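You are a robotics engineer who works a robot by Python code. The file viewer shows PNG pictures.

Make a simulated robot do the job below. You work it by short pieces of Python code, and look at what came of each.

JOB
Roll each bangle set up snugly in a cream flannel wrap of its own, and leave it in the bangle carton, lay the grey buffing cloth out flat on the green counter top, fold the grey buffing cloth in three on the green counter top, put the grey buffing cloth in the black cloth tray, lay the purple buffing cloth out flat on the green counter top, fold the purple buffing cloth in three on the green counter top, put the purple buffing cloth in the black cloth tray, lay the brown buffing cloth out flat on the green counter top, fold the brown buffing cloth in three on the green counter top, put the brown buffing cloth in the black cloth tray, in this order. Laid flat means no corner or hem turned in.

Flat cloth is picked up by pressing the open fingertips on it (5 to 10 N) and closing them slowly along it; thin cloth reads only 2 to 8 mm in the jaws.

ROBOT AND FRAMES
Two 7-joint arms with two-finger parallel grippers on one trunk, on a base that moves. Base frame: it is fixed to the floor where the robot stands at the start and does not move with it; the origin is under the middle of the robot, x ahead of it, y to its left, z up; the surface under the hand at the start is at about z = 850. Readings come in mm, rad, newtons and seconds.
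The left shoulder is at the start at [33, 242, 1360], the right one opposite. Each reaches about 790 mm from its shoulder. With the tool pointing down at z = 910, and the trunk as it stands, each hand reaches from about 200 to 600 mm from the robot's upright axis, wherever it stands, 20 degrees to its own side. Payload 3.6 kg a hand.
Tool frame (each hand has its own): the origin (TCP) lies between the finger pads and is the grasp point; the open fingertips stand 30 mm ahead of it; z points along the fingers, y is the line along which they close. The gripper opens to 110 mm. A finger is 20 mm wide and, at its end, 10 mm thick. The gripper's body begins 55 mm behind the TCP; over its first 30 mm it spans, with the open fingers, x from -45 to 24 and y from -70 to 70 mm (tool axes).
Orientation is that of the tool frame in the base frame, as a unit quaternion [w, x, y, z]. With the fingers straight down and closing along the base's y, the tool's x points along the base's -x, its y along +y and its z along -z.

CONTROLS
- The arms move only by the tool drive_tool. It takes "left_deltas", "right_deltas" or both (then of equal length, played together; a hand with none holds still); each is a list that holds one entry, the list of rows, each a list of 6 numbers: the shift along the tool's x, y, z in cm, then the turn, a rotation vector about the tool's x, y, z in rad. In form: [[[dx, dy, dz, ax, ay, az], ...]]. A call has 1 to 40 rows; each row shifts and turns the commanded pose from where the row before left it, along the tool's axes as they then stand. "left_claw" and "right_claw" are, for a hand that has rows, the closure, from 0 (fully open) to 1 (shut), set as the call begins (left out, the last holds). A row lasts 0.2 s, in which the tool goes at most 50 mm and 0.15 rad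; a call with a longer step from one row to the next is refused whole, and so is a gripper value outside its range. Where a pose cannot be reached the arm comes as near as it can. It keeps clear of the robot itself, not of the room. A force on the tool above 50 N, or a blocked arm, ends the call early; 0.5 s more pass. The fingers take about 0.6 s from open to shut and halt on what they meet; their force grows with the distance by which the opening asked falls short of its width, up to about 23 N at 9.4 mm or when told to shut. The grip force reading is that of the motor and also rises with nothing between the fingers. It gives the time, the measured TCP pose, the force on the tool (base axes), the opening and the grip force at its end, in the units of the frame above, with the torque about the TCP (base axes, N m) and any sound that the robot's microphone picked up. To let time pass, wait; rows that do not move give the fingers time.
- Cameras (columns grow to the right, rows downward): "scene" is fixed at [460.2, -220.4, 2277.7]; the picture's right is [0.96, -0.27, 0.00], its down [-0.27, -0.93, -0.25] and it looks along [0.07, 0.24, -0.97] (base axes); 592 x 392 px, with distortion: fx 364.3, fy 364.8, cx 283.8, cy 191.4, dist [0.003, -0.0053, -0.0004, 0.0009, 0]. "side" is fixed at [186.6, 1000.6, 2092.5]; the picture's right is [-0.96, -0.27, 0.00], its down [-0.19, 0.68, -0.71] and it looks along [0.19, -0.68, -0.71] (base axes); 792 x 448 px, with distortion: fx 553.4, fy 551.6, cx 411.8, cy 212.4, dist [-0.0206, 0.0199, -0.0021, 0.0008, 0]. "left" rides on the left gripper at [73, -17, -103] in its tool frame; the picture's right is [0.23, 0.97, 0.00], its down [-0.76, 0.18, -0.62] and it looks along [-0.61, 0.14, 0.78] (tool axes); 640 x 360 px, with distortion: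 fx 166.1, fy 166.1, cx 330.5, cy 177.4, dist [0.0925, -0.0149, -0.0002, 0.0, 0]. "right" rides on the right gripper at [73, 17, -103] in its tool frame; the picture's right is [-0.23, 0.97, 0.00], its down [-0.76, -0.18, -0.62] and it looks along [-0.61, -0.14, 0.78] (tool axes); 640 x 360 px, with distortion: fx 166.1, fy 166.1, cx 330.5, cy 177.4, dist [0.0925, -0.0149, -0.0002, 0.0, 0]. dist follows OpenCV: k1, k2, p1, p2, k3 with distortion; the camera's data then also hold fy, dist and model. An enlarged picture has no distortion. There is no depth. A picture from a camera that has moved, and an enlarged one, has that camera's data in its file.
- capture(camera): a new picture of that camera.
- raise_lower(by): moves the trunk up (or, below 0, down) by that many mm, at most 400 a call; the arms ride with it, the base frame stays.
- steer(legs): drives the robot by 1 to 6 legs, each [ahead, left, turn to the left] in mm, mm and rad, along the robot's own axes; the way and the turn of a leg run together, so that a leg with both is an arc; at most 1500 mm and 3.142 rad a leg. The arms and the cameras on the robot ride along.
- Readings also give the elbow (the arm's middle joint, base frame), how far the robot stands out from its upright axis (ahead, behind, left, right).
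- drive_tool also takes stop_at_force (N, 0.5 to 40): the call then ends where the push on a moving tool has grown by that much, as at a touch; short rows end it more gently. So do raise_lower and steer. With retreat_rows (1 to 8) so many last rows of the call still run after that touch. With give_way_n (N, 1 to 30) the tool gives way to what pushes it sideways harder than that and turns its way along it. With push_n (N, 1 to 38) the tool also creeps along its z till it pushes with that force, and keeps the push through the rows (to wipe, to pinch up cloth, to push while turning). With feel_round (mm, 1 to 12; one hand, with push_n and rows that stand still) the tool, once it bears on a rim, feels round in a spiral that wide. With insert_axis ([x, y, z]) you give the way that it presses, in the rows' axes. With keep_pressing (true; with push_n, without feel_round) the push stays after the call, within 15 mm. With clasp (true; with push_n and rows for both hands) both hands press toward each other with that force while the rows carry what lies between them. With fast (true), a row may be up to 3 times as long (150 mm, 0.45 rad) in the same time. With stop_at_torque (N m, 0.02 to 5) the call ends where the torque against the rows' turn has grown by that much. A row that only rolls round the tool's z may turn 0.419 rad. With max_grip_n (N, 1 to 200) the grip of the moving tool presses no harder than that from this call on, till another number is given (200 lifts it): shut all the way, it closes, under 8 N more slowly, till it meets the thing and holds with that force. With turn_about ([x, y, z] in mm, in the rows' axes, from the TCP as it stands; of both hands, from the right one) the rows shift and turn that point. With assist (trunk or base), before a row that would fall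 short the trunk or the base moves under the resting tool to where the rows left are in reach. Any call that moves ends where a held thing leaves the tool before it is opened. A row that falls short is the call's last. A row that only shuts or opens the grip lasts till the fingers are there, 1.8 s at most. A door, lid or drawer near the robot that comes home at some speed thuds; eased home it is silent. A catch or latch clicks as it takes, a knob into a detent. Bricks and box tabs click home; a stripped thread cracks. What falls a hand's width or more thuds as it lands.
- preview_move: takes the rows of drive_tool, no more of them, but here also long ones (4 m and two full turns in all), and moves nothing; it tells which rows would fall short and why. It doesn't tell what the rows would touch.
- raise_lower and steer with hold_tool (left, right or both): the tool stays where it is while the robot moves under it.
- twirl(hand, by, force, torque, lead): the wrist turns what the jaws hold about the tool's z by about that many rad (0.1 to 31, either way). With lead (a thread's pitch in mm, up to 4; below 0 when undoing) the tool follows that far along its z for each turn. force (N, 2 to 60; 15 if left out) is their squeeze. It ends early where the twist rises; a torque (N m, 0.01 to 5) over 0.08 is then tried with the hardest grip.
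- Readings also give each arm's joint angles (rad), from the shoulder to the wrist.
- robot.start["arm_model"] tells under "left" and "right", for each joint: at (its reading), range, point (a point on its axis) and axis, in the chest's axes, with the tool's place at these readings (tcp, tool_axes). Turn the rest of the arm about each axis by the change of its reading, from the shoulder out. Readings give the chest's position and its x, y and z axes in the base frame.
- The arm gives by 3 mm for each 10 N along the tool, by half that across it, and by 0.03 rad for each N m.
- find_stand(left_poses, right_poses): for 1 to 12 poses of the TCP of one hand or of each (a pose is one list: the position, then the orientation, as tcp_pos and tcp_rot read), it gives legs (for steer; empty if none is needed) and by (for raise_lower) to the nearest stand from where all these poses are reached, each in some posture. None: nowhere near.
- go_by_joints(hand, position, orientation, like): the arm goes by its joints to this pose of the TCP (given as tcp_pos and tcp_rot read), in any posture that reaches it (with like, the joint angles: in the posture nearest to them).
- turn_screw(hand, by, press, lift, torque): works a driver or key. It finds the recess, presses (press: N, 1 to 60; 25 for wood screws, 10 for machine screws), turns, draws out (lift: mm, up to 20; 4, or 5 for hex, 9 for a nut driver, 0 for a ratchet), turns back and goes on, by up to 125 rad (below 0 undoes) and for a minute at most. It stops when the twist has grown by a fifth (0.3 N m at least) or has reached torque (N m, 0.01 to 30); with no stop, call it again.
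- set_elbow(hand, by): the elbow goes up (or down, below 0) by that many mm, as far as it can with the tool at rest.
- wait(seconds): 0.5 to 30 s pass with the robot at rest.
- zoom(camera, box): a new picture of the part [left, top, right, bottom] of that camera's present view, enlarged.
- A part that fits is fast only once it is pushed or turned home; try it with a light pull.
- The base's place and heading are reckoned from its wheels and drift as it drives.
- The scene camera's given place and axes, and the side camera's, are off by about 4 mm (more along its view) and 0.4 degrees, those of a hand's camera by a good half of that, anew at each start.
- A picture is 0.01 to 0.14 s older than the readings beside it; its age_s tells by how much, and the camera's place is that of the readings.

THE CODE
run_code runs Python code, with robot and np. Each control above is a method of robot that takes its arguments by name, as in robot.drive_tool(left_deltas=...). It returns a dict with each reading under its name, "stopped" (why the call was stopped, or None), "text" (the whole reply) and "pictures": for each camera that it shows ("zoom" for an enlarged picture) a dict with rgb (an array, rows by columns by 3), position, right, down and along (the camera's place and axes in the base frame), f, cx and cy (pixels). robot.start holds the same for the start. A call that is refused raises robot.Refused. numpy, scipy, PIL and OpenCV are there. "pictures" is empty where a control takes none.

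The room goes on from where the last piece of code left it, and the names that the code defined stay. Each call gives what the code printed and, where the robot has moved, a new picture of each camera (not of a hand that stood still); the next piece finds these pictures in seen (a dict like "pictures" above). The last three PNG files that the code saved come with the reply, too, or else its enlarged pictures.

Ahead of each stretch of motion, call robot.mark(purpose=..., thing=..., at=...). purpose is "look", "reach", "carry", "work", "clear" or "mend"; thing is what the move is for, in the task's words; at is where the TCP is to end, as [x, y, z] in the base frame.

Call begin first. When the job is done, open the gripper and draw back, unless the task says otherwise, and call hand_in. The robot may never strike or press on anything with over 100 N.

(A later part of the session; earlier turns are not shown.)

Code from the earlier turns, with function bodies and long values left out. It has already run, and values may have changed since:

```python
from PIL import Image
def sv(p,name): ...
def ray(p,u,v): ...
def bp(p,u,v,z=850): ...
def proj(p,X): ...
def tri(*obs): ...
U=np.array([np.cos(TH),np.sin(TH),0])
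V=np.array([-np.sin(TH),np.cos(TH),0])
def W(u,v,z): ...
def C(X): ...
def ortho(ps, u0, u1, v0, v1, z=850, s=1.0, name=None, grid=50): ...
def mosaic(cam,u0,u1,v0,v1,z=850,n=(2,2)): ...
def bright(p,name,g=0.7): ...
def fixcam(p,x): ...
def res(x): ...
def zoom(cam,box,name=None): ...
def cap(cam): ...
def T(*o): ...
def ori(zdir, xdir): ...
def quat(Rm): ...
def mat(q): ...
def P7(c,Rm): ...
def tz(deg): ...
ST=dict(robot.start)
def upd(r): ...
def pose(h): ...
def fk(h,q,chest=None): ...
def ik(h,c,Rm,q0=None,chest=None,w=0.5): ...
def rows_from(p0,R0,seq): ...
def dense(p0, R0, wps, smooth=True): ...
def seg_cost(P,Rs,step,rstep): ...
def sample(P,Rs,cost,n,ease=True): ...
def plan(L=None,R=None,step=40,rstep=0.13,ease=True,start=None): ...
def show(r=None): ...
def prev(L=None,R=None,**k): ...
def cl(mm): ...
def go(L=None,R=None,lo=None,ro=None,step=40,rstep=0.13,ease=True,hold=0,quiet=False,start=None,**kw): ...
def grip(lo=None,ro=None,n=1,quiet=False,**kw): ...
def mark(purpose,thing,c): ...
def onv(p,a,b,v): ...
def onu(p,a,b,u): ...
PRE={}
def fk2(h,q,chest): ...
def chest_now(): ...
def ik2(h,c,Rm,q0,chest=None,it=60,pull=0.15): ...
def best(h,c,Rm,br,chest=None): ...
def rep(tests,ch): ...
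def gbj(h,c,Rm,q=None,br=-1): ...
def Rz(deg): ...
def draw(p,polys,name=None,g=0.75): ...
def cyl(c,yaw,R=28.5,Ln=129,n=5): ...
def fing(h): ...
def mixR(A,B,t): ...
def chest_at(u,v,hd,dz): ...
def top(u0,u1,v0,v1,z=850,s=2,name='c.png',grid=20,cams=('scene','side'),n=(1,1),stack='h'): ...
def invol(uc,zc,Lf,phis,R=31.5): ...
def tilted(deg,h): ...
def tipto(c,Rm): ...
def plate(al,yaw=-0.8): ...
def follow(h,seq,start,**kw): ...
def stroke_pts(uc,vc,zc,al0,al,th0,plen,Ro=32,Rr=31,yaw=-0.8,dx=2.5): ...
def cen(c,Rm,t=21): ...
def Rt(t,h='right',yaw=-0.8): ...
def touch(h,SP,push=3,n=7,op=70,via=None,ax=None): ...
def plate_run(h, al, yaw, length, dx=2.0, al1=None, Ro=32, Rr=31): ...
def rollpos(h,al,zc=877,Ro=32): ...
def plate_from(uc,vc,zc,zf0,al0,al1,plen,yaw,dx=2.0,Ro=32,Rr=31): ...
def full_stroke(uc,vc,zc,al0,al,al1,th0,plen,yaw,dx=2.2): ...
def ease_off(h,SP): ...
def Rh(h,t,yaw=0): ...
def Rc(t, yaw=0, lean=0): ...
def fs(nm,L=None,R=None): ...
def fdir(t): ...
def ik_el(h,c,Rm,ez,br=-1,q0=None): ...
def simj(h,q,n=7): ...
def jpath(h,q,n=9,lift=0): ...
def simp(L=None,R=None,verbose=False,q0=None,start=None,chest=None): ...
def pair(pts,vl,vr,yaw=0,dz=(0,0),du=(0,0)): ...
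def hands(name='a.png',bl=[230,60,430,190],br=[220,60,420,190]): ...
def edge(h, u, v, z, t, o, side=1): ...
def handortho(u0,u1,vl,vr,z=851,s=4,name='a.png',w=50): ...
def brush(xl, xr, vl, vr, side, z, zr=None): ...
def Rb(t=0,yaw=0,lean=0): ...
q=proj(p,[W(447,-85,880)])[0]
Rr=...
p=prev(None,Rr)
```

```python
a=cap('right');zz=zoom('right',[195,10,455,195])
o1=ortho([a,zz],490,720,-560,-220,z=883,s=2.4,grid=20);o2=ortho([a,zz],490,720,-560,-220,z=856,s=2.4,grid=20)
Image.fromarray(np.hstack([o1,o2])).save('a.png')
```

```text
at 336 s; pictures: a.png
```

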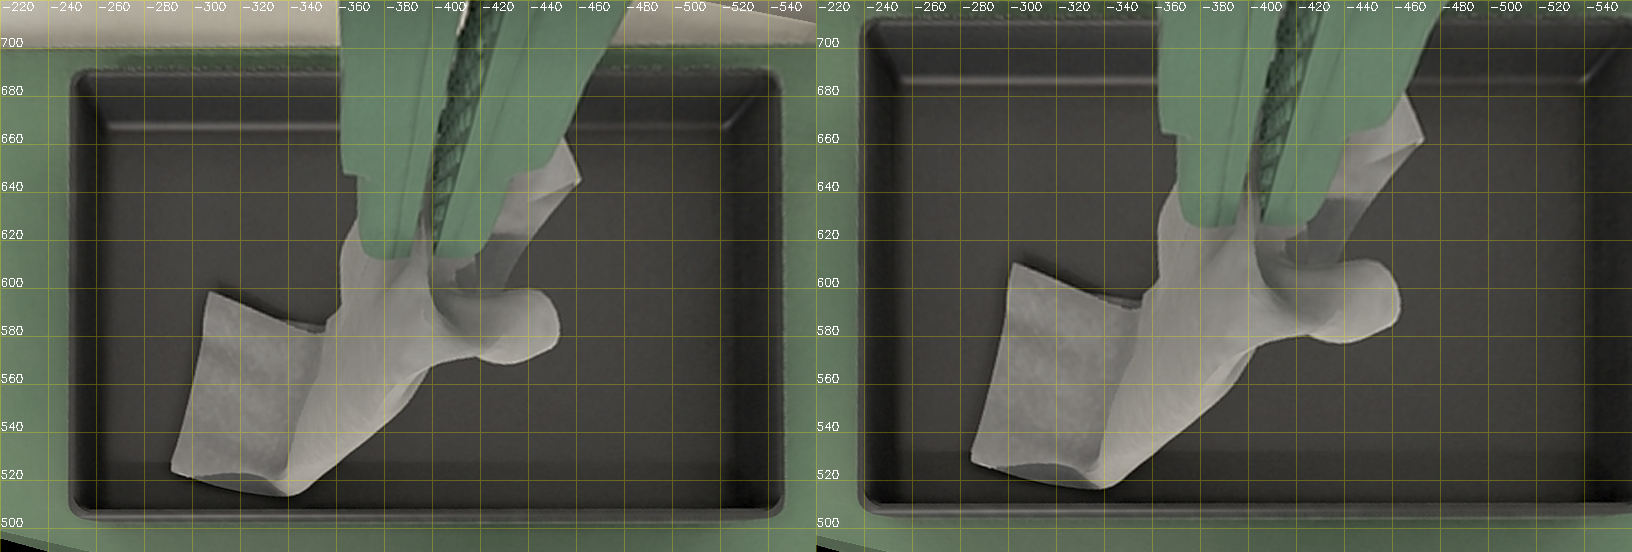

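```python
Rr=[((557,-412,995),Rb(0,0,2)),((555,-456,940),Rb(0,0,2)),((554,-487,906),Rb(0,0,2)),((554,-492,898),Rb(0,0,2))]
simp(None,Rr+[((554,-492,884),Rb(0,0,2))])
p=prev(None,Rr+[((554,-492,884),Rb(0,0,2))])
if 'every row' in p['text']:
    mark('carry','folded grey buffing cloth',(554,-492,888))
    go(None,Rr,step=16)
    top(480,740,-580,-200,z=860,s=2.0,name='c.png')
    bright(cap('right'),'a.png',0.6)
    bright(zoom('side',[310,140,450,260]),'b.png',0.6)
```

```text
sim r err 0.0 min elbow [ 274.9 -450.9 1142.7] end elbow [ 274.9 -450.9 1142.7] min wrist z 1074 q [ 81.  54. -87.  53. 113. -91.  26.]
n [6] every row is in reach
 l: p[ 479.3  139.9 1000.4] z[ 50.   0. -86.] x[ -0. 100.   0.] F[-0.  -0.1  1. ] open 40.6 g 0.0 q[  64.   30.  -60.  125.   91. -138.   34.]
 r: p[ 552.9 -492.6  897.4] z[  -0.   -3. -100.] x[-100.    0.    0.] F[ 0.1 -0.2  0.2] open 3.5 g 8.1 q[ 82.  55. -85.  54. 114. -94.  28.]
 t 339.3 stopped: None chest [  58.5   26.  1202.5]
  | right joints allow a turn about the tool's z of: [2.618, -3.491]
  | stops so far: 1
at 339 s; pictures: scene, right, side, c.png, a.png, b.png
```

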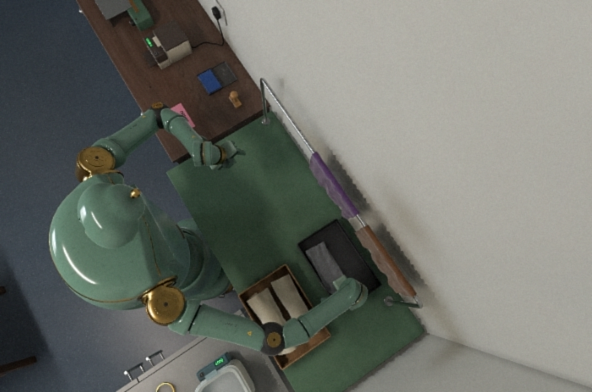

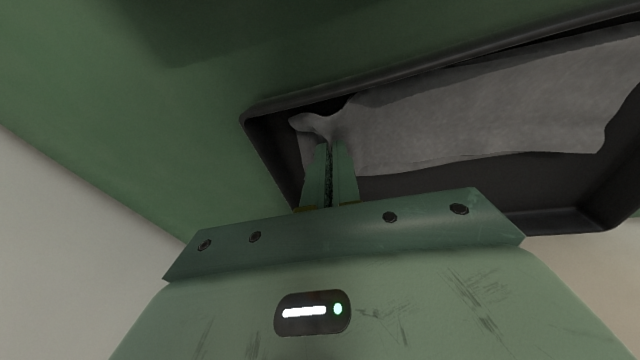

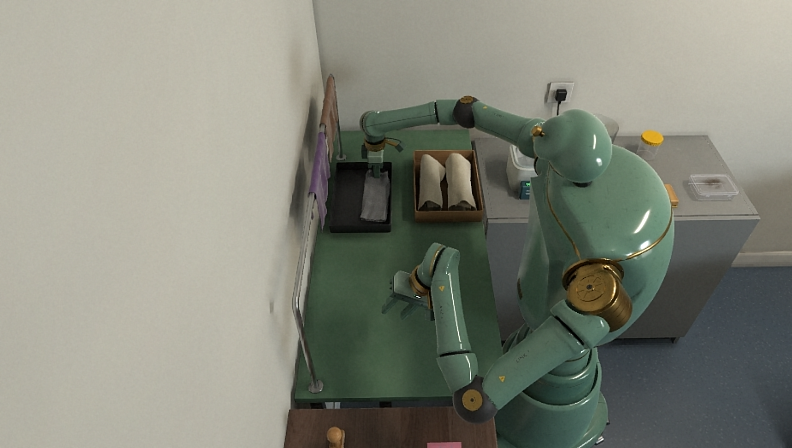

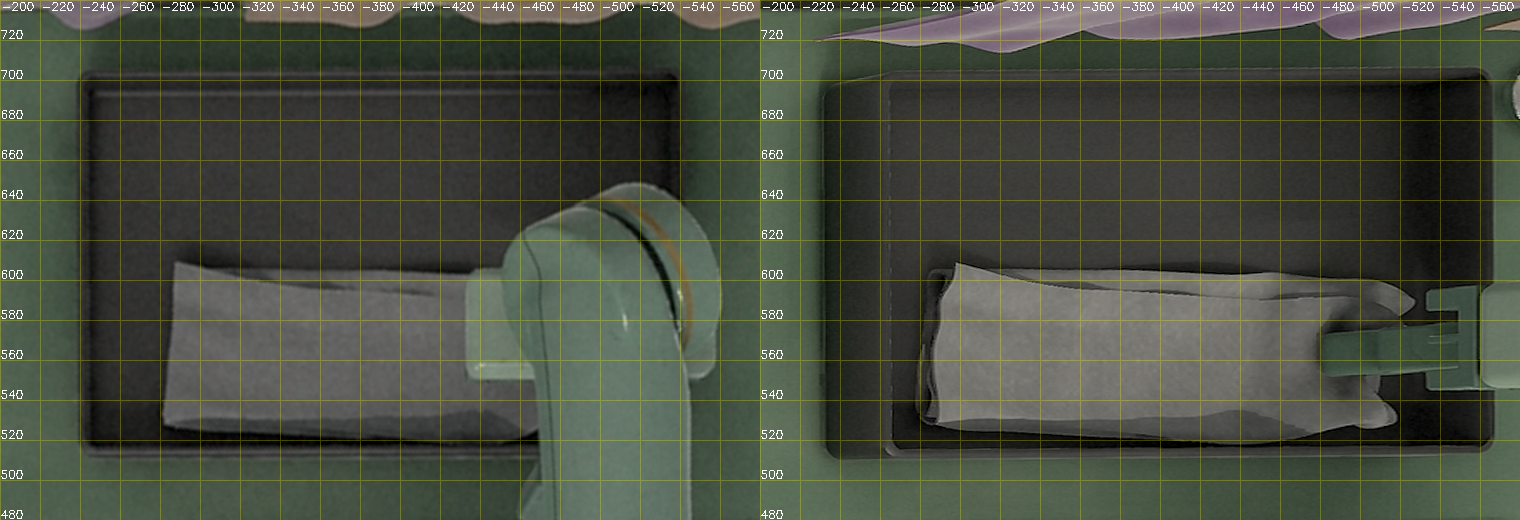

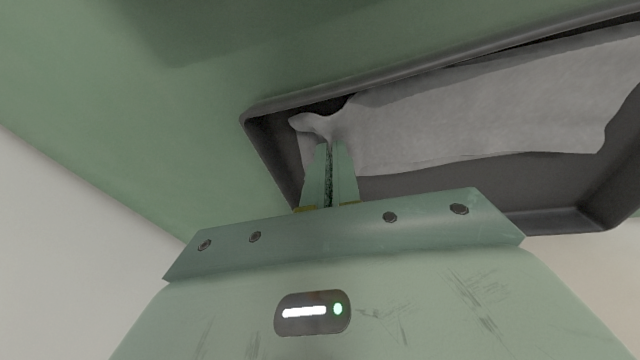

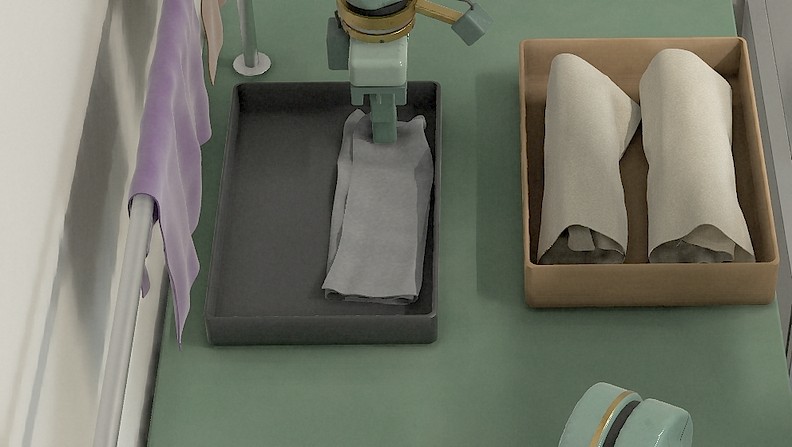

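```python
go(None,[((553,-493,890),Rb(0,0,1))],step=8,hold=4,push_n=3)
mark('clear','folded grey buffing cloth',(540,-470,980))
grip(ro=38,n=3,push_n=3)
p0,R0=pose('right')
go(None,[((p0[0],p0[1],915),R0),((548,-480,960),Rb(0,0,3))],step=20)
top(480,740,-580,-200,z=860,s=2.0,name='c.png')
bright(zoom('right',[220,30,560,220]),'a.png',0.6)
bright(zoom('side',[320,150,410,240]),'b.png',0.6)
```

```text
l: p[ 479.   140.  1000.4] z[ 50.   0. -86.] x[ -0. 100.   0.] F[ 0.  -0.2  1. ] open 40.6 g 0.1 q[  64.   30.  -60.  125.   91. -138.   34.]
 r: p[ 553.4 -492.6  887.9] z[   0.   -2. -100.] x[-100.   -1.   -0.] F[-0.2 -0.4  2.7] open 3.5 g 7.9 q[ 81.  54. -85.  53. 113. -92.  26.]
 t 340.5 stopped: None chest [  58.1   26.1 1202.6]
  | right joints allow a turn about the tool's z of: [2.618, -3.491]
  | stops so far: 1
 l: p[ 479.1  140.1 1000.5] z[ 50.   0. -86.] x[ -0. 100.   0.] F[ 0.1 -0.1  1. ] open 40.6 g 0.0 q[  64.   30.  -60.  125.   91. -138.   34.]
 r: p[ 552.9 -492.6  888. ] z[   0.   -2. -100.] x[-100.   -1.   -0.] F[-0.2 -0.7  2.9] open 37.2 g 0.0 q[ 81.  54. -85.  53. 113. -92.  26.]
 t 341.5 stopped: None chest [  58.1   26.2 1202.6]
  | right joints allow a turn about the tool's z of: [2.618, -3.491]
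  | stops so far: 1
 l: p[ 479.2  139.9 1000.3] z[ 50.   0. -86.] x[ -0. 100.   0.] F[-0.1 -0.1  0.8] open 40.6 g 0.1 q[  64.   30.  -60.  125.   91. -138.   34.]
 r: p[ 548.4 -480.6  959.9] z[  -0.   -5. -100.] x[-100.    0.    0.] F[-0.2 -0.3  0.2] open 37.4 g 0.0 q[  89.   58.  -85.   64.  116. -104.   39.]
 t 342.9 stopped: None chest [  58.4   26.  1202.5]
  | right joints allow a turn about the tool's z of: [2.443, -3.665]
  | stops so far: 1
at 343 s; pictures: scene, right, side, c.png, a.png, b.png
```

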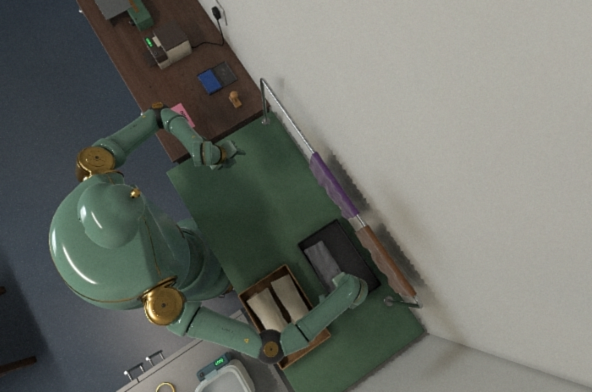

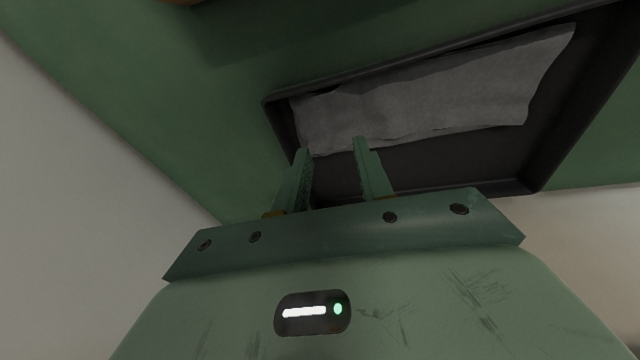

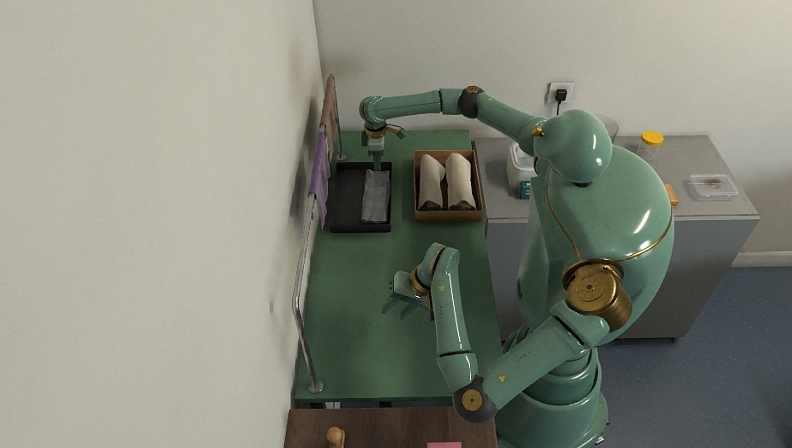

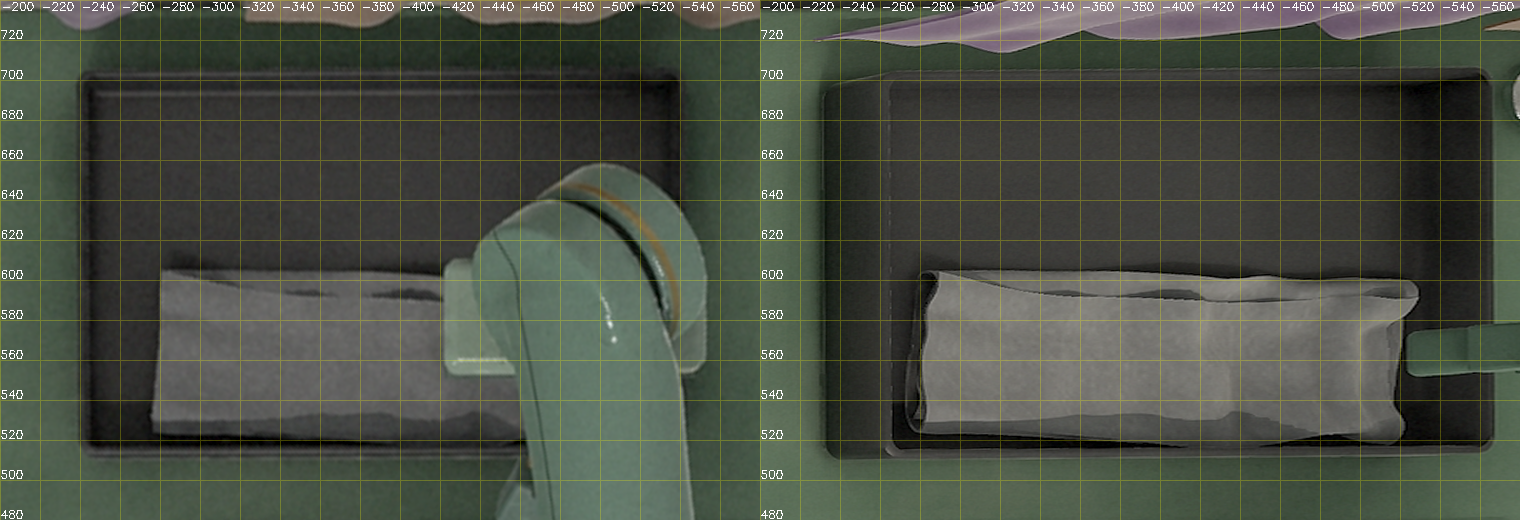

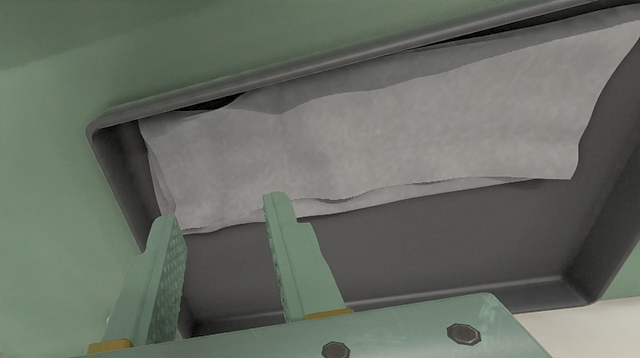

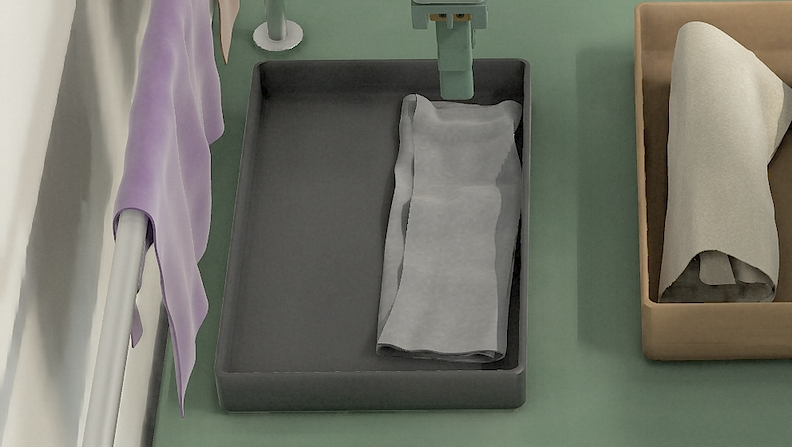

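```python
for h in('left','right'):
    print(h,[np.round(np.degrees(j['range'])) for j in (robot.start['arm_model'][h]['joints'] if 'joints' in robot.start['arm_model'][h] else [])] )
print(robot.start['arm_model']['right'].keys() if hasattr(robot.start['arm_model']['right'],'keys') else type(robot.start['arm_model']['right']))
print([C(p) for p in fk2('right',np.array(ST['right_joint angles']),chest_now())[2]])
zs=zoom('scene',[295,135,435,320],'a.png');zd=zoom('side',[285,60,365,240],'b.png');bright(cap('left'),'c.png')
```

```text
left []
right []
dict_keys(['at', 'range', 'point', 'axis', 'slides', 'tcp', 'tool_axes'])
[array([  76.4, -147.8, 1200.1]), array([  75.9, -215.8, 1200.1]), array([ 123.8, -296. , 1192.3]), array([ 260.4, -467.7, 1172.9]), array([ 354.5, -488.1, 1164.5]), array([ 549. , -469.7, 1150.1]), array([ 548.8, -472.7, 1095.1])]
at 343 s; pictures: a.png, b.png, c.png
```

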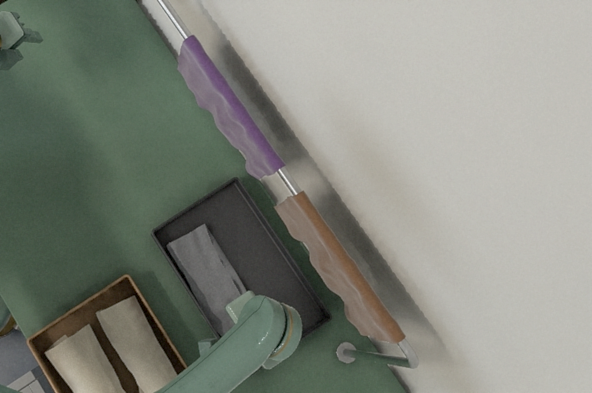

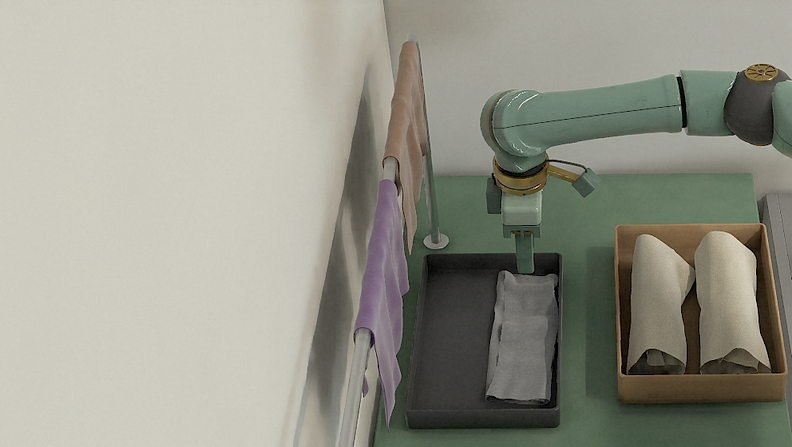

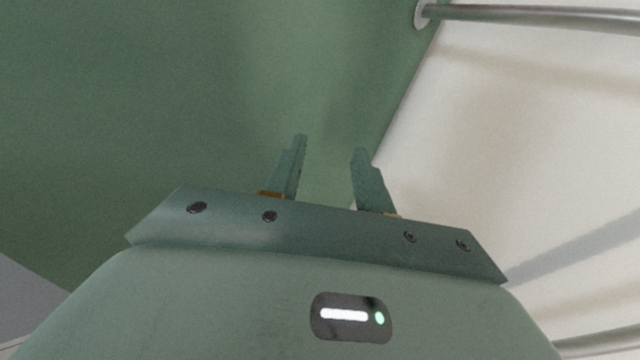

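```python
print('pl',T((zs,178,68),(zd,388,428)));print('pr',T((zs,262,180),(zd,405,295)))
print('bl',T((zs,275,208),(zd,410,255)));print('br',T((zs,372,339),(zd,424,135)))
print(np.degrees(PRE['right'][7]).round(), np.degrees(PRE['left'][7]).round())
BOX={'carton':((230,-584,850),(439,-287,898)),'rolls':((255,-555,850),(420,-315,925)),'tray':((511,-539,850),(699,-241,883)),'counter':((222,-760,700),(735,300,850)),
     'brown':((668,-568,1055),(700,-326,1197)),'wall':((750,-900,0),(900,900,2500)),'cab':((-400,-800,0),(215,-283,850)),'rail':((679,-604,1183),(691,262,1197)),'desk':((200,320,0),(750,1000,850))}
def bdist(P,b):
    d=np.maximum(np.maximum(np.array(b[0])-P,P-np.array(b[1])),0);return np.linalg.norm(d,axis=-1)
def spheres(h,q,chest):
    p,Rt_,pts,_=fk2(h,q,chest);S=[]
    for a in np.linspace(0,1,6): S.append((pts[1]*(1-a)+pts[3]*a,55,'upper'))
    for a in np.linspace(0,1,8): S.append((pts[3]*(1-a)+pts[5]*a,52-12*min(1,2.5*a) if a<1 else 50,'fore' if a<1 else 'wrist'))
    S.append((p-135*Rt_[:,2],45,'flange'))
    for x in(-45,24):
        for y in(-70,70):
            for z in(-55,-110): S.append((p+Rt_@np.array([x,y,z]),0,'body'))
    S.append((p+Rt_@np.array([80,17 if h=='right' else -17,-110]),25,'cam'))
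    return S
def clear(h,q,chest=None,skip=()):
    chest=chest or chest_now();S=spheres(h,q,chest);P=np.array([[s[0]@U,s[0]@V,s[0][2]] for s in S]);r=np.array([s[1] for s in S]);best_=(1e9,)
    for n,b in BOX.items():
        if n in skip: continue
        d=bdist(P,b)-r;i=d.argmin()
        if d[i]<best_[0]: best_=(round(float(d[i])),n,S[i][2])
    return best_
def simc(L=None,R=None,verbose=False,q0=None,start=None,chest=None,skip=()):
    pl=plan(L,R,step=25,rstep=0.1,ease=False,start=start);res={}
    for h,(rows,seq) in pl.items():
        q=np.array(ST[h+'_joint angles'] if q0 is None else q0[h]);em=0;cm=(1e9,);jm=0
        for c,Rm in seq:
            q1,e,el=ik2(h,c,Rm,q,chest=chest,it=14,pull=0.0);jm=max(jm,np.abs(q1-q).max());q=q1;em=max(em,e);cc=clear(h,q,chest,skip)
            if cc[0]<cm[0]: cm=cc+(tuple(np.round(c)),)
            if verbose: print('  ',h[0],np.round(c),np.round(q*57.3),round(e),'el',np.round(el),cc)
        res[h]=q;print(' sim',h[0],'err',round(em,1),'maxstep',round(jm*57.3),'clear',cm,'end el',np.round(el),'q',np.round(q*57.3))
    return res
for t,yaw in((121,0),(121,-15),(115,0),(115,-15)):
    for nm,c in(('pre',(633,-275,1052)),('grasp',(678,-275,1064))):
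        w=tipto(c,Rh('right',t,yaw))
        for br in(1,-1):
            for ez in(1050,1150):
                q,e=ik_el('right',w[0],w[1],ez,br);print(t,yaw,nm,br,round(e),np.round(q*57.3),np.round(C(fk2('right',q,chest_now())[2][3])),clear('right',q))
```

```text
pl (array([ 679.2,  -52. , 1055.9]), [0.5, 0.5])
pr (array([ 690.2, -279.4, 1038.3]), [4.6, 4.6])
bl (array([ 682.5, -328.1, 1056.4]), [0.2, 0.2])
br (array([ 690.3, -570. , 1056.9]), [2.4, 2.4])
[[ -66.  170.]
 [ -23.  147.]
 [-147.  147.]
 [   2.  144.]
 [-164.  164.]
 [-164.  164.]
 [-172.  172.]] [[ -66.  170.]
 [ -23.  147.]
 [-147.  147.]
 [   2.  144.]
 [-164.  164.]
 [-164.  164.]
 [-172.  172.]]
121 0 pre 1 310 [ 134.   13. -144.   97. -161.   81. -162.] [ 338. -269. 1364.] (41, 'rail', 'body')
121 0 pre 1 310 [ 134.   13. -144.   97. -161.   82. -162.] [ 337. -269. 1364.] (42, 'rail', 'body')
121 0 pre -1 0 [ 53.  51. -76.  93. -57. -78.  67.] [ 235. -441. 1050.] (-7, 'carton', 'wrist')
121 0 pre -1 0 [  90.   44. -132.   93.  -20. -112.   92.] [ 309. -419. 1150.] (-7, 'carton', 'wrist')
121 0 grasp 1 292 [ 123.   15. -144.   73. -161.   60. -163.] [ 362. -282. 1311.] (-2, 'rail', 'flange')
121 0 grasp 1 292 [ 123.   15. -144.   74. -161.   60. -163.] [ 361. -282. 1311.] (-2, 'rail', 'flange')
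121 0 grasp -1 0 [ 57.  46. -75.  84. -60. -71.  68.] [ 260. -421. 1050.] (14, 'rolls', 'fore')
121 0 grasp -1 0 [  90.   40. -129.   84.  -22. -103.   91.] [ 323. -403. 1150.] (21, 'tray', 'wrist')
121 -15 pre 1 20 [  97.   30. -144.   95.   88.  149.  169.] [ 354. -358. 1172.] (32, 'carton', 'wrist')
121 -15 pre 1 20 [  97.   30. -144.   95.   88.  149.  169.] [ 354. -358. 1172.] (32, 'carton', 'wrist')
121 -15 pre -1 0 [ 59.  45. -84.  93. -37. -97.  59.] [ 264. -417. 1050.] (17, 'rolls', 'fore')
121 -15 pre -1 0 [  91.   36. -133.   93.    7. -131.   93.] [ 334. -386. 1150.] (24, 'carton', 'wrist')
121 -15 grasp 1 46 [ 56.  40. -72.  92.  90.  90. 169.] [ 273. -394. 1035.] (43, 'rolls', 'fore')
121 -15 grasp 1 46 [ 59.  40. -77.  92.  90.  94. 169.] [ 280. -397. 1046.] (46, 'rolls', 'fore')
121 -15 grasp -1 0 [ 61.  40. -80.  83. -40. -89.  58.] [ 284. -396. 1050.] (21, 'tray', 'wrist')
121 -15 grasp -1 0 [  91.   33. -130.   83.    1. -119.   88.] [ 344. -371. 1150.] (21, 'tray', 'wrist')
115 0 pre 1 284 [ 138.   34. -144.  100. -161.   51. -169.] [ 295. -379. 1353.] (47, 'rail', 'body')
115 0 pre 1 284 [ 138.   34. -144.  100. -161.   51. -169.] [ 295. -379. 1353.] (47, 'rail', 'body')
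115 0 pre -1 0 [ 49.  53. -70.  99. -54. -70.  57.] [ 221. -449. 1050.] (4, 'rolls', 'wrist')
115 0 pre -1 0 [  89.   49. -125.   99.  -25. -100.   81.] [ 290. -439. 1150.] (4, 'rolls', 'wrist')
115 0 grasp 1 266 [ 129.   24. -144.   84. -161.   52. -166.] [ 336. -328. 1333.] (22, 'rail', 'flange')
115 0 grasp 1 266 [ 129.   24. -144.   84. -161.   52. -166.] [ 336. -328. 1333.] (22, 'rail', 'flange')
115 0 grasp -1 0 [ 55.  48. -71.  90. -55. -64.  58.] [ 249. -431. 1053.] (26, 'rolls', 'fore')
115 0 grasp -1 0 [  89.   46. -122.   90.  -26.  -92.   80.] [ 306. -423. 1150.] (34, 'carton', 'wrist')
115 -15 pre 1 19 [ 36.  39. -49. 102.  91.  73. 169.] [ 212. -397.  983.] (10, 'rolls', 'fore')
115 -15 pre 1 19 [ 44.  43. -61. 102.  91.  83. 169.] [ 231. -413. 1012.] (26, 'rolls', 'fore')
115 -15 pre -1 0 [ 57.  47. -79.  98. -34. -92.  51.] [ 254. -425. 1050.] (29, 'rolls', 'fore')
115 -15 pre -1 0 [  90.   41. -127.   98.    1. -121.   82.] [ 321. -405. 1150.] (38, 'carton', 'wrist')
115 -15 grasp 1 22 [ 27.  14. -15.  94.  90.  34. 169.] [ 204. -286.  923.] (-19, 'carton', 'upper')
115 -15 grasp 1 22 [ 28.  16. -17.  94.  91.  37. 169.] [ 206. -296.  926.] (-18, 'carton', 'upper')
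115 -15 grasp -1 0 [ 59.  42. -76.  89. -36. -84.  50.] [ 275. -406. 1050.] (39, 'rolls', 'fore')
115 -15 grasp -1 0 [  90.   38. -123.   89.   -3. -110.   78.] [ 331. -391. 1150.] (43, 'tray', 'wrist')
at 343 s; pictures: none, as the robot has not moved
```

```python
def jpath(h,q1,n=5,q0=None,chest=None):
    chest=chest or chest_now();q0=np.array(ST[h+'_joint angles']) if q0 is None else q0;out=[]
    for a in np.linspace(0,1,n+1)[1:]:
        p,Rt_,_,_=fk2(h,q0+(q1-q0)*a,chest);out.append((C(p),Rt_))
    return out
TP,YW=117,-15
wr=tipto((628,-262,1040),Rh('right',TP,YW));wl=tipto((628,-53,1044),Rh('left',TP,YW))
qr,e=ik_el('right',wr[0],wr[1],1130,-1);ql,e2=ik_el('left',wl[0],wl[1],1060,-1);print(np.round(qr*57.3),e,np.round(ql*57.3),e2,clear('right',qr),clear('left',ql))
Rr=jpath('right',qr);Ll=jpath('left',ql)
for a,b in zip(Ll,Rr): print(np.round(a[0]),np.round(b[0]),np.round(C(b[1][:,2]),2))
Rr[-1]=wr;Ll[-1]=wl
res=simc(Ll,Rr,verbose=True)
```

```text
[  85.   39. -124.   96.   -1. -124.   83.] 0.00015465840433618477 [  73.    2. -105.   73.  -28.  -94.   60.] 3.0212691549237007e-13 (31, 'tray', 'body') (44, 'counter', 'wrist')
[533. 121. 982.] [ 551. -505.  943.] [-0.  -0.5 -0.8]
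[578.  99. 978.] [ 577. -502.  958.] [ 0.2 -0.8 -0.5]
[609.  68. 990.] [ 610. -456.  986.] [ 0.5 -0.9 -0.1]
[ 619.   19. 1013.] [ 626. -367. 1011.] [ 0.8 -0.6  0.2]
[ 602.  -46. 1030.] [ 602. -255. 1026.] [ 0.9 -0.2  0.5]
   l [489. 136. 997.] [  63.   29.  -61.  123.   86. -137.   34.] 0 el [ 323.  393. 1048.] (143, 'desk', 'upper')
   l [500. 133. 993.] [  62.   27.  -61.  121.   81. -136.   34.] 0 el [ 323.  385. 1042.] (137, 'desk', 'upper')
   l [510. 129. 990.] [  61.   26.  -62.  119.   76. -135.   34.] 0 el [ 324.  378. 1038.] (133, 'desk', 'upper')
   l [520. 125. 987.] [  61.   24.  -62.  117.   71. -134.   35.] 0 el [ 325.  371. 1034.] (129, 'desk', 'upper')
   l [530. 122. 983.] [  61.   23.  -64.  115.   66. -132.   36.] 0 el [ 326.  363. 1032.] (126, 'counter', 'body')
   l [539. 117. 982.] [  61.   22.  -65.  113.   61. -130.   36.] 0 el [ 327.  358. 1030.] (120, 'counter', 'body')
   l [548. 113. 981.] [  61.   21.  -67.  111.   55. -127.   36.] 0 el [ 328.  353. 1030.] (114, 'counter', 'body')
   l [557. 109. 980.] [  62.   20.  -69.  109.   50. -125.   37.] 0 el [ 330.  349. 1031.] (108, 'counter', 'body')
   l [566. 105. 979.] [  62.   19.  -70.  107.   45. -123.   38.] 0 el [ 332.  343. 1031.] (102, 'counter', 'body')
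   l [575. 101. 978.] [  63.   18.  -72.  105.   41. -121.   39.] 0 el [ 334.  337. 1032.] (96, 'counter', 'body')
   l [582.  95. 980.] [  63.   18.  -75.  103.   36. -119.   40.] 0 el [ 337.  333. 1034.] (92, 'counter', 'body')
   l [588.  89. 982.] [  64.   17.  -77.  101.   32. -116.   41.] 0 el [ 339.  329. 1036.] (88, 'counter', 'body')
   l [594.  83. 984.] [  65.   16.  -79.   99.   27. -114.   42.] 0 el [ 342.  324. 1038.] (85, 'counter', 'body')
   l [600.  77. 987.] [  66.   15.  -81.   97.   23. -112.   44.] 0 el [ 344.  318. 1040.] (83, 'counter', 'body')
   l [606.  70. 989.] [  66.   14.  -83.   95.   19. -111.   46.] 0 el [ 346.  312. 1042.] (80, 'counter', 'body')
   l [610.  62. 993.] [  67.   13.  -86.   93.   14. -109.   47.] 0 el [ 348.  307. 1044.] (79, 'counter', 'body')
   l [612.  53. 997.] [  68.   12.  -88.   91.   10. -108.   49.] 0 el [ 351.  302. 1047.] (79, 'counter', 'body')
   l [ 614.   44. 1001.] [  69.   11.  -91.   90.    6. -106.   50.] 0 el [ 353.  297. 1050.] (79, 'counter', 'body')
   l [ 616.   34. 1006.] [  70.   10.  -93.   87.    2. -105.   52.] 0 el [ 355.  291. 1053.] (77, 'counter', 'body')
   l [ 617.   25. 1010.] [  71.    9.  -95.   85.   -2. -103.   54.] 0 el [ 357.  285. 1055.] (75, 'counter', 'body')
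   l [ 618.   14. 1014.] [  71.    8.  -98.   83.   -5. -102.   56.] 0 el [ 359.  278. 1058.] (72, 'counter', 'body')
   l [ 614.    2. 1017.] [  72.    7. -100.   81.   -9. -101.   57.] 0 el [ 360.  273. 1061.] (70, 'counter', 'body')
   l [ 611.  -10. 1020.] [  73.    6. -103.   80.  -13. -100.   58.] 0 el [ 362.  267. 1064.] (64, 'counter', 'wrist')
   l [ 608.  -22. 1024.] [  74.    4. -105.   78.  -16.  -99.   60.] 0 el [ 363.  261. 1067.] (57, 'counter', 'wrist')
   l [ 605.  -34. 1027.] [  75.    3. -108.   76.  -19.  -98.   62.] 0 el [ 364.  254. 1070.] (50, 'counter', 'wrist')
   l [ 602.  -46. 1030.] [  76.    2. -110.   73.  -23.  -97.   64.] 0 el [ 365.  246. 1073.] (44, 'counter', 'wrist')
 sim l err 0.0 maxstep 5 clear (44, 'counter', 'wrist', (np.float64(602.0), np.float64(-46.0), np.float64(1030.0))) end el [ 365.  246. 1073.] q [  76.    2. -110.   73.  -23.  -97.   64.]
   r [ 549. -485.  957.] [  89.   58.  -86.   66.  112. -105.   40.] 0 el [ 263. -466. 1173.] (67, 'brown', 'wrist')
   r [ 549. -490.  953.] [  89.   57.  -88.   67.  107. -105.   42.] 0 el [ 266. -464. 1172.] (65, 'brown', 'wrist')
   r [ 550. -494.  950.] [  89.   56.  -90.   69.  103. -106.   44.] 0 el [ 269. -461. 1171.] (64, 'brown', 'wrist')
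   r [ 550. -499.  947.] [  89.   56.  -91.   70.   98. -107.   45.] 0 el [ 272. -458. 1169.] (64, 'brown', 'wrist')
   r [ 551. -504.  944.] [  89.   55.  -93.   70.   94. -108.   47.] 0 el [ 275. -455. 1167.] (62, 'brown', 'body')
   r [ 555. -504.  945.] [  89.   54.  -95.   72.   90. -108.   49.] 0 el [ 278. -453. 1165.] (60, 'brown', 'body')
   r [ 560. -504.  948.] [  89.   53.  -96.   74.   85. -109.   51.] 0 el [ 281. -451. 1164.] (57, 'brown', 'body')
   r [ 565. -503.  951.] [  89.   53.  -98.   75.   80. -110.   53.] 0 el [ 283. -448. 1163.] (54, 'tray', 'body')
   r [ 570. -503.  954.] [  89.   52.  -99.   76.   76. -111.   54.] 0 el [ 286. -445. 1161.] (49, 'tray', 'body')
   r [ 575. -503.  957.] [  88.   51. -101.   77.   71. -112.   56.] 0 el [ 289. -442. 1159.] (44, 'tray', 'body')
   r [ 581. -496.  962.] [  88.   50. -103.   78.   67. -112.   58.] 0 el [ 291. -439. 1157.] (42, 'tray', 'body')
   r [ 588. -487.  967.] [  88.   50. -104.   80.   62. -113.   60.] 0 el [ 294. -437. 1156.] (41, 'brown', 'body')
   r [ 594. -478.  973.] [  88.   49. -105.   82.   58. -114.   62.] 0 el [ 296. -434. 1154.] (39, 'brown', 'body')
   r [ 601. -469.  978.] [  88.   48. -107.   83.   53. -115.   64.] 0 el [ 299. -431. 1152.] (38, 'brown', 'body')
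   r [ 608. -460.  984.] [  88.   47. -109.   83.   49. -116.   65.] 0 el [ 302. -427. 1150.] (37, 'brown', 'body')
   r [ 612. -446.  989.] [  87.   47. -110.   85.   44. -117.   67.] 0 el [ 303. -425. 1148.] (40, 'brown', 'body')
   r [ 615. -429.  994.] [  87.   46. -112.   87.   40. -118.   69.] 0 el [ 305. -423. 1147.] (43, 'tray', 'body')
   r [ 618. -412.  999.] [  87.   45. -113.   88.   36. -119.   71.] 0 el [ 307. -420. 1145.] (44, 'tray', 'body')
   r [ 621. -395. 1003.] [  87.   44. -115.   89.   31. -120.   73.] 0 el [ 309. -417. 1143.] (41, 'tray', 'body')
   r [ 624. -378. 1008.] [  87.   43. -116.   89.   27. -120.   74.] 0 el [ 312. -413. 1142.] (39, 'tray', 'body')
   r [ 625. -359. 1012.] [  87.   43. -118.   90.   22. -121.   76.] 0 el [ 315. -410. 1141.] (38, 'tray', 'body')
   r [ 620. -338. 1015.] [  87.   42. -119.   92.   18. -122.   78.] 0 el [ 315. -409. 1139.] (36, 'tray', 'body')
   r [ 616. -318. 1018.] [  87.   42. -121.   94.   14. -123.   80.] 0 el [ 317. -406. 1138.] (34, 'tray', 'body')
   r [ 611. -297. 1021.] [  87.   41. -123.   95.   10. -124.   82.] 0 el [ 319. -403. 1136.] (33, 'tray', 'body')
   r [ 607. -276. 1024.] [  87.   40. -124.   96.    6. -125.   83.] 0 el [ 322. -399. 1135.] (32, 'tray', 'body')
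   r [ 602. -255. 1026.] [  87.   38. -126.   96.    2. -126.   85.] 0 el [ 326. -393. 1135.] (31, 'tray', 'body')
 sim r err 0.0 maxstep 5 clear (31, 'tray', 'body', (np.float64(602.0), np.float64(-255.0), np.float64(1026.0))) end el [ 326. -393. 1135.] q [  87.   38. -126.   96.    2. -126.   85.]
at 343 s; pictures: none, as the robot has not moved
```

```python
Rr2=[(np.array(c,float),w[1]) for c,w in zip([(550,-470,978),(563,-440,992),(582,-390,1006),(597,-325,1020)],Rr[:4])]+[wr]
Ll2=[(np.array(c,float),w[1]) for c,w in zip([(520,115,1000),(555,85,1004),(583,48,1012),(598,5,1022)],Ll[:4])]+[wl]
res=simc(Ll2,Rr2)
p=prev(Ll2,Rr2,step=30,rstep=0.12)
if 'every row' in p['text']:
    mark('reach','purple buffing cloth',(652,-270,1045))
    go(Ll2,Rr2,lo=44,ro=44,step=30,rstep=0.12)
    print(clear('left',np.array(ST['left_joint angles'])),clear('right',np.array(ST['right_joint angles'])))
    pl_=cap('left');pr_=cap('right');zl,zr=hands('a.png',[200,40,480,220],[170,40,450,220])
    zs=zoom('scene',[290,135,400,245],'b.png');zd=zoom('side',[290,130,400,240],'c.png')
```

```text
sim l err 0.0 maxstep 5 clear (44, 'counter', 'wrist', (np.float64(602.0), np.float64(-46.0), np.float64(1030.0))) end el [ 372.  237. 1093.] q [  80.   -0. -117.   73.  -14. -103.   69.]
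 sim r err 0.0 maxstep 5 clear (31, 'tray', 'body', (np.float64(602.0), np.float64(-255.0), np.float64(1026.0))) end el [ 345. -372. 1161.] q [  94.   33. -138.   96.   16. -135.   97.]
n [23, 23] every row is in reach
 l: p[ 602.6  -46.7 1030.6] z[ 86. -23.  45.] x[26. 97. -0.] F[-0.6  0.2  0.3] open 43.6 g 0.1 q[  80.   -1. -117.   73.  -14. -103.   70.]
 r: p[ 601.6 -253.9 1025.2] z[ 86. -23.  45.] x[-26. -97.  -0.] F[ 0.4 -0.  -0.4] open 44.5 g 0.1 q[  87.   38. -126.   96.    2. -127.   85.]
 t 348.0 stopped: None chest [  58.2   26.  1203.2]
  | left joints allow a turn about the tool's z of: [4.712, -2.269]
  | right joints allow a turn about the tool's z of: [2.269, -4.887]
  | stops so far: 1
(45, 'counter', 'wrist') (31, 'tray', 'body')
at 348 s; pictures: scene, right, left, side, a.png, b.png, c.png
```

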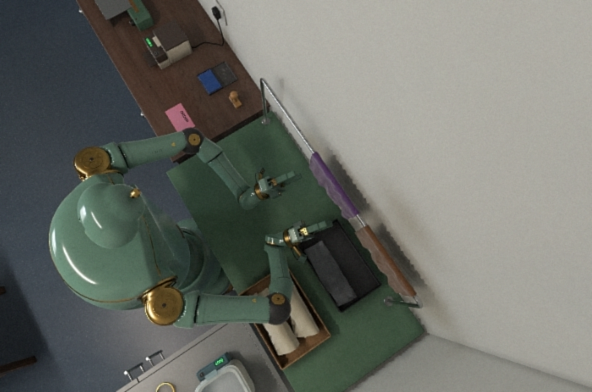

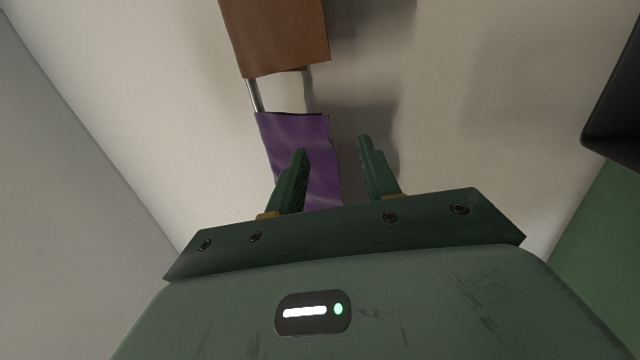

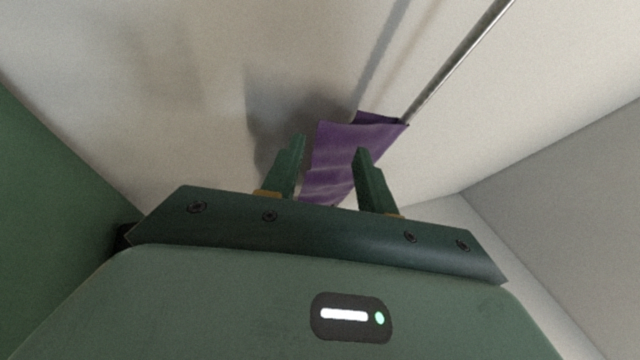

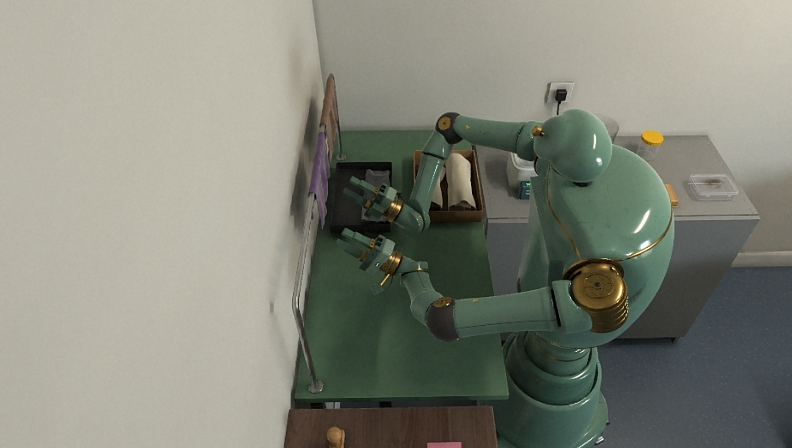

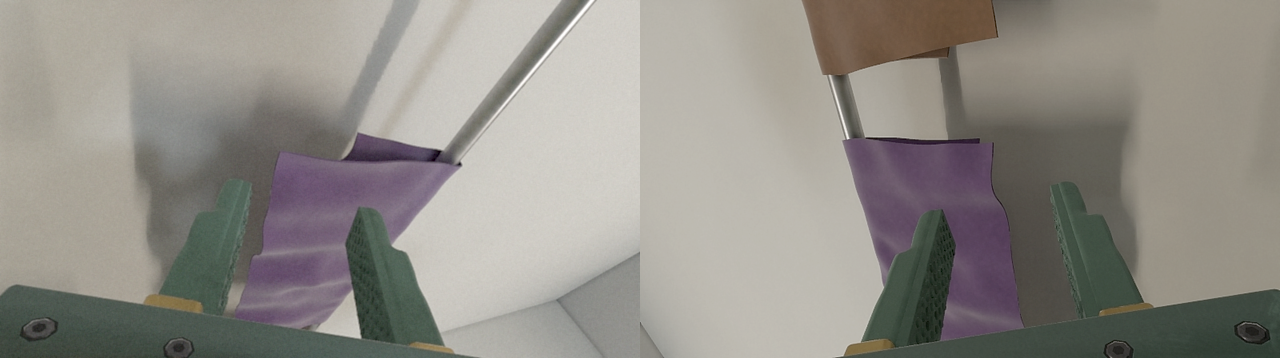

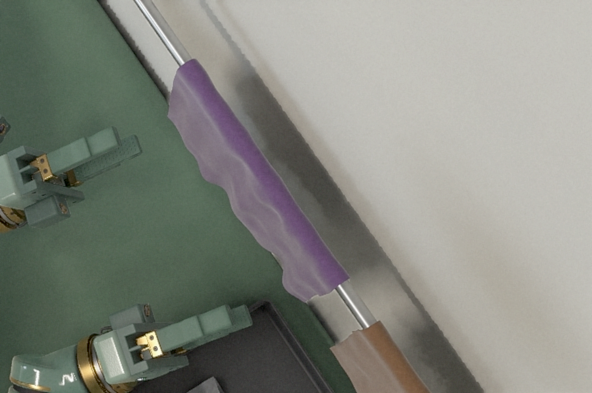

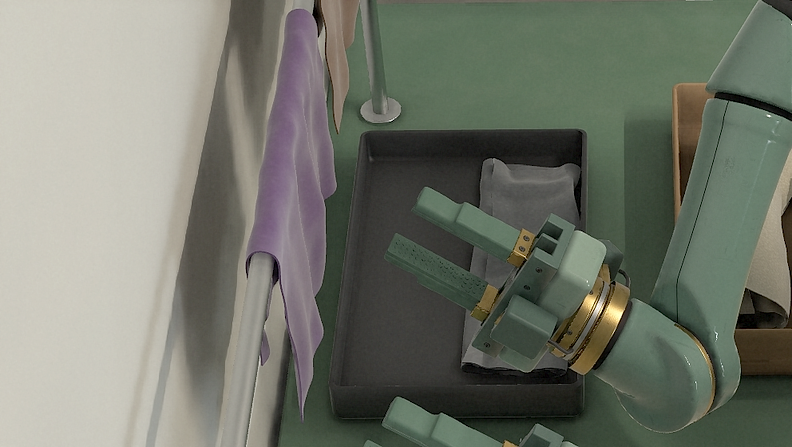

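```python
print('L true',T((zs,167,117),(zd,303,421)),' L hand+scene',T((zl,279,153),(zs,167,117)),' all',T((zl,279,153),(zs,167,117),(zd,303,421)))
print('R hand+scene',T((zr,353,143),(zs,306,302)))
print('R bulge',T((zr,365,205),(zs,284,283)),T((zs,284,283),(zd,335,193)))
for u_ in(670,675,680,685): print(u_,onu(zl,279,153,u_),onu(zr,353,143,u_))
# fingertips: told against seen
for h in('left','right'):
    p_,Rm=pose(h);A=np.array([C(Rm[:,i]) for i in range(3)]).T
    print(h,[np.round(p_+A@np.array([x,s*22,30]),1) for s in(-1,1) for x in(-10,10)])
i1=draw(zs,fing('left')+fing('right'));i2=draw(zd,fing('left')+fing('right'))
Image.fromarray(i1).save('a.png');Image.fromarray(i2).save('b.png')
z5=zoom('right',[290,95,370,175],'c.png')
```

```text
L true (array([ 678.3,  -52. , 1050.9]), [0.3, 0.3])  L hand+scene (array([ 676.4,  -54.6, 1052.3]), [2.5, 2.5])  all (array([ 677.2,  -53.7, 1051.2]), [3.5, 1.7, 2.1])
R hand+scene (array([ 684.5, -281.7, 1070.7]), [3.6, 3.6])
R bulge (array([ 678.6, -251.1, 1062.9]), [0.6, 0.6]) (array([ 677.1, -251.9, 1066.4]), [0.8, 0.8])
670 [ 670.   -52.6 1048.3] [ 670.  -286.7 1061.8]
675 [ 675.   -56.4 1051.4] [ 675.  -286.2 1064.8]
680 [ 680.   -60.2 1054.5] [ 680.  -285.8 1067.7]
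685 [ 685.   -64.  1057.6] [ 685.  -285.3 1070.6]
left [array([ 635.5,  -65.8, 1024.7]), array([ 640.6,  -46.5, 1024.6]), array([ 616.2,  -60.6, 1063.9]), array([ 621.4,  -41.2, 1063.8])]
right [array([ 620.4, -248.6, 1058.4]), array([ 615.2, -267.9, 1058.4]), array([ 639.7, -253.8, 1019.2]), array([ 634.5, -273.1, 1019.2])]
at 348 s; pictures: a.png, b.png, c.png
```

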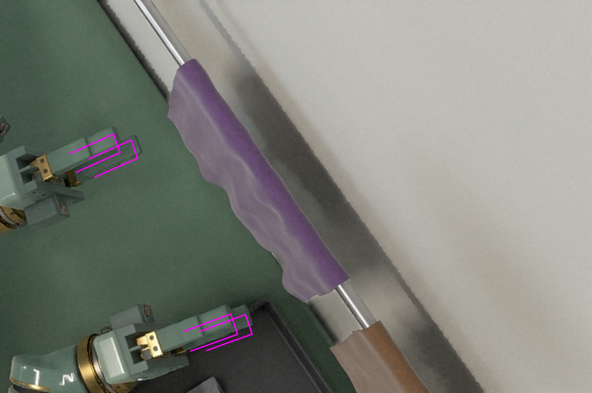

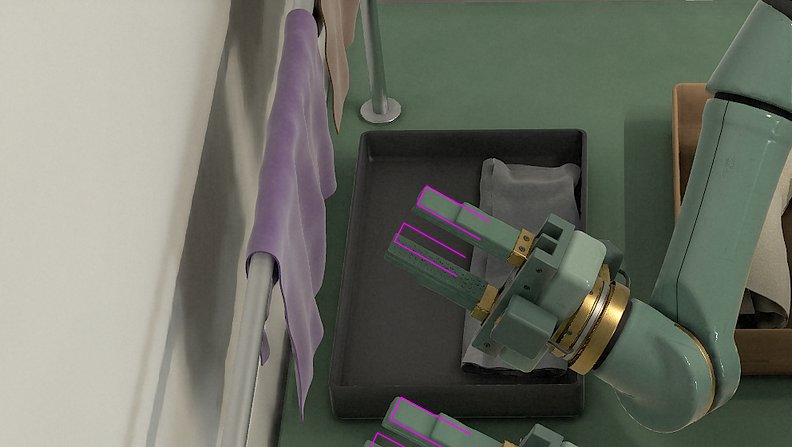

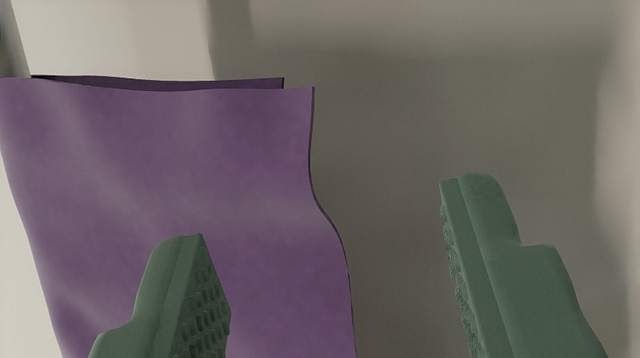

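```python
for u_ in(690,695,700): print('back',onu(z5,283,79,u_))
Ll=[tipto(c,Rh('left',TP,YW)) for c in[(664,-65,1057),(679.5,-68.5,1070.5)]]
Rr=[tipto(c,Rh('right',TP,YW)) for c in[(668,-270,1072),(684.5,-273,1086)]]
simc(Ll,Rr)
p=prev(Ll,Rr,step=15)
if 'every row' in p['text']:
    mark('reach','purple buffing cloth',Rr[-1][0])
    go(Ll,Rr,step=15)
    zl2,zr2=hands('a.png',[270,80,410,180],[255,80,395,180])
    zs=zoom('scene',[290,135,400,245],'b.png');zd=zoom('side',[290,150,400,250],'c.png')
```

```text
back [ 690.  -287.5 1082.9]
back [ 695.  -287.1 1086.1]
back [ 700.  -286.7 1089.3]
 sim l err 0.0 maxstep 4 clear (49, 'counter', 'wrist', (np.float64(615.0), np.float64(-51.0), np.float64(1035.0))) end el [ 374.  205. 1114.] q [  84.   -6. -119.   59.  -13.  -92.   71.]
 sim r err 0.0 maxstep 3 clear (42, 'tray', 'body', (np.float64(616.0), np.float64(-257.0), np.float64(1037.0))) end el [ 342. -380. 1174.] q [  96.   35. -130.   88.    3. -113.   83.]
n [7, 7] every row is in reach
 l: p[ 653.7  -61.  1056.8] z[ 86. -23.  45.] x[26. 97. -0.] F[-0.4  0.1  0.3] open 43.6 g 0.1 q[  83.   -6. -117.   59.  -14.  -92.   70.]
 r: p[ 659.  -265.8 1072.4] z[ 86. -23.  45.] x[-26. -96.  -0.] F[ 0.5 -0.1 -0.4] open 44.5 g 0.0 q[  92.   37. -123.   89.   -3. -110.   77.]
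 t 349.8 stopped: None chest [  58.2   26.  1203.2]
  | left joints allow a turn about the tool's z of: [4.538, -2.094]
  | right joints allow a turn about the tool's z of: [2.443, -4.712]
  | stops so far: 1
at 350 s; pictures: scene, right, left, side, a.png, b.png, c.png
```

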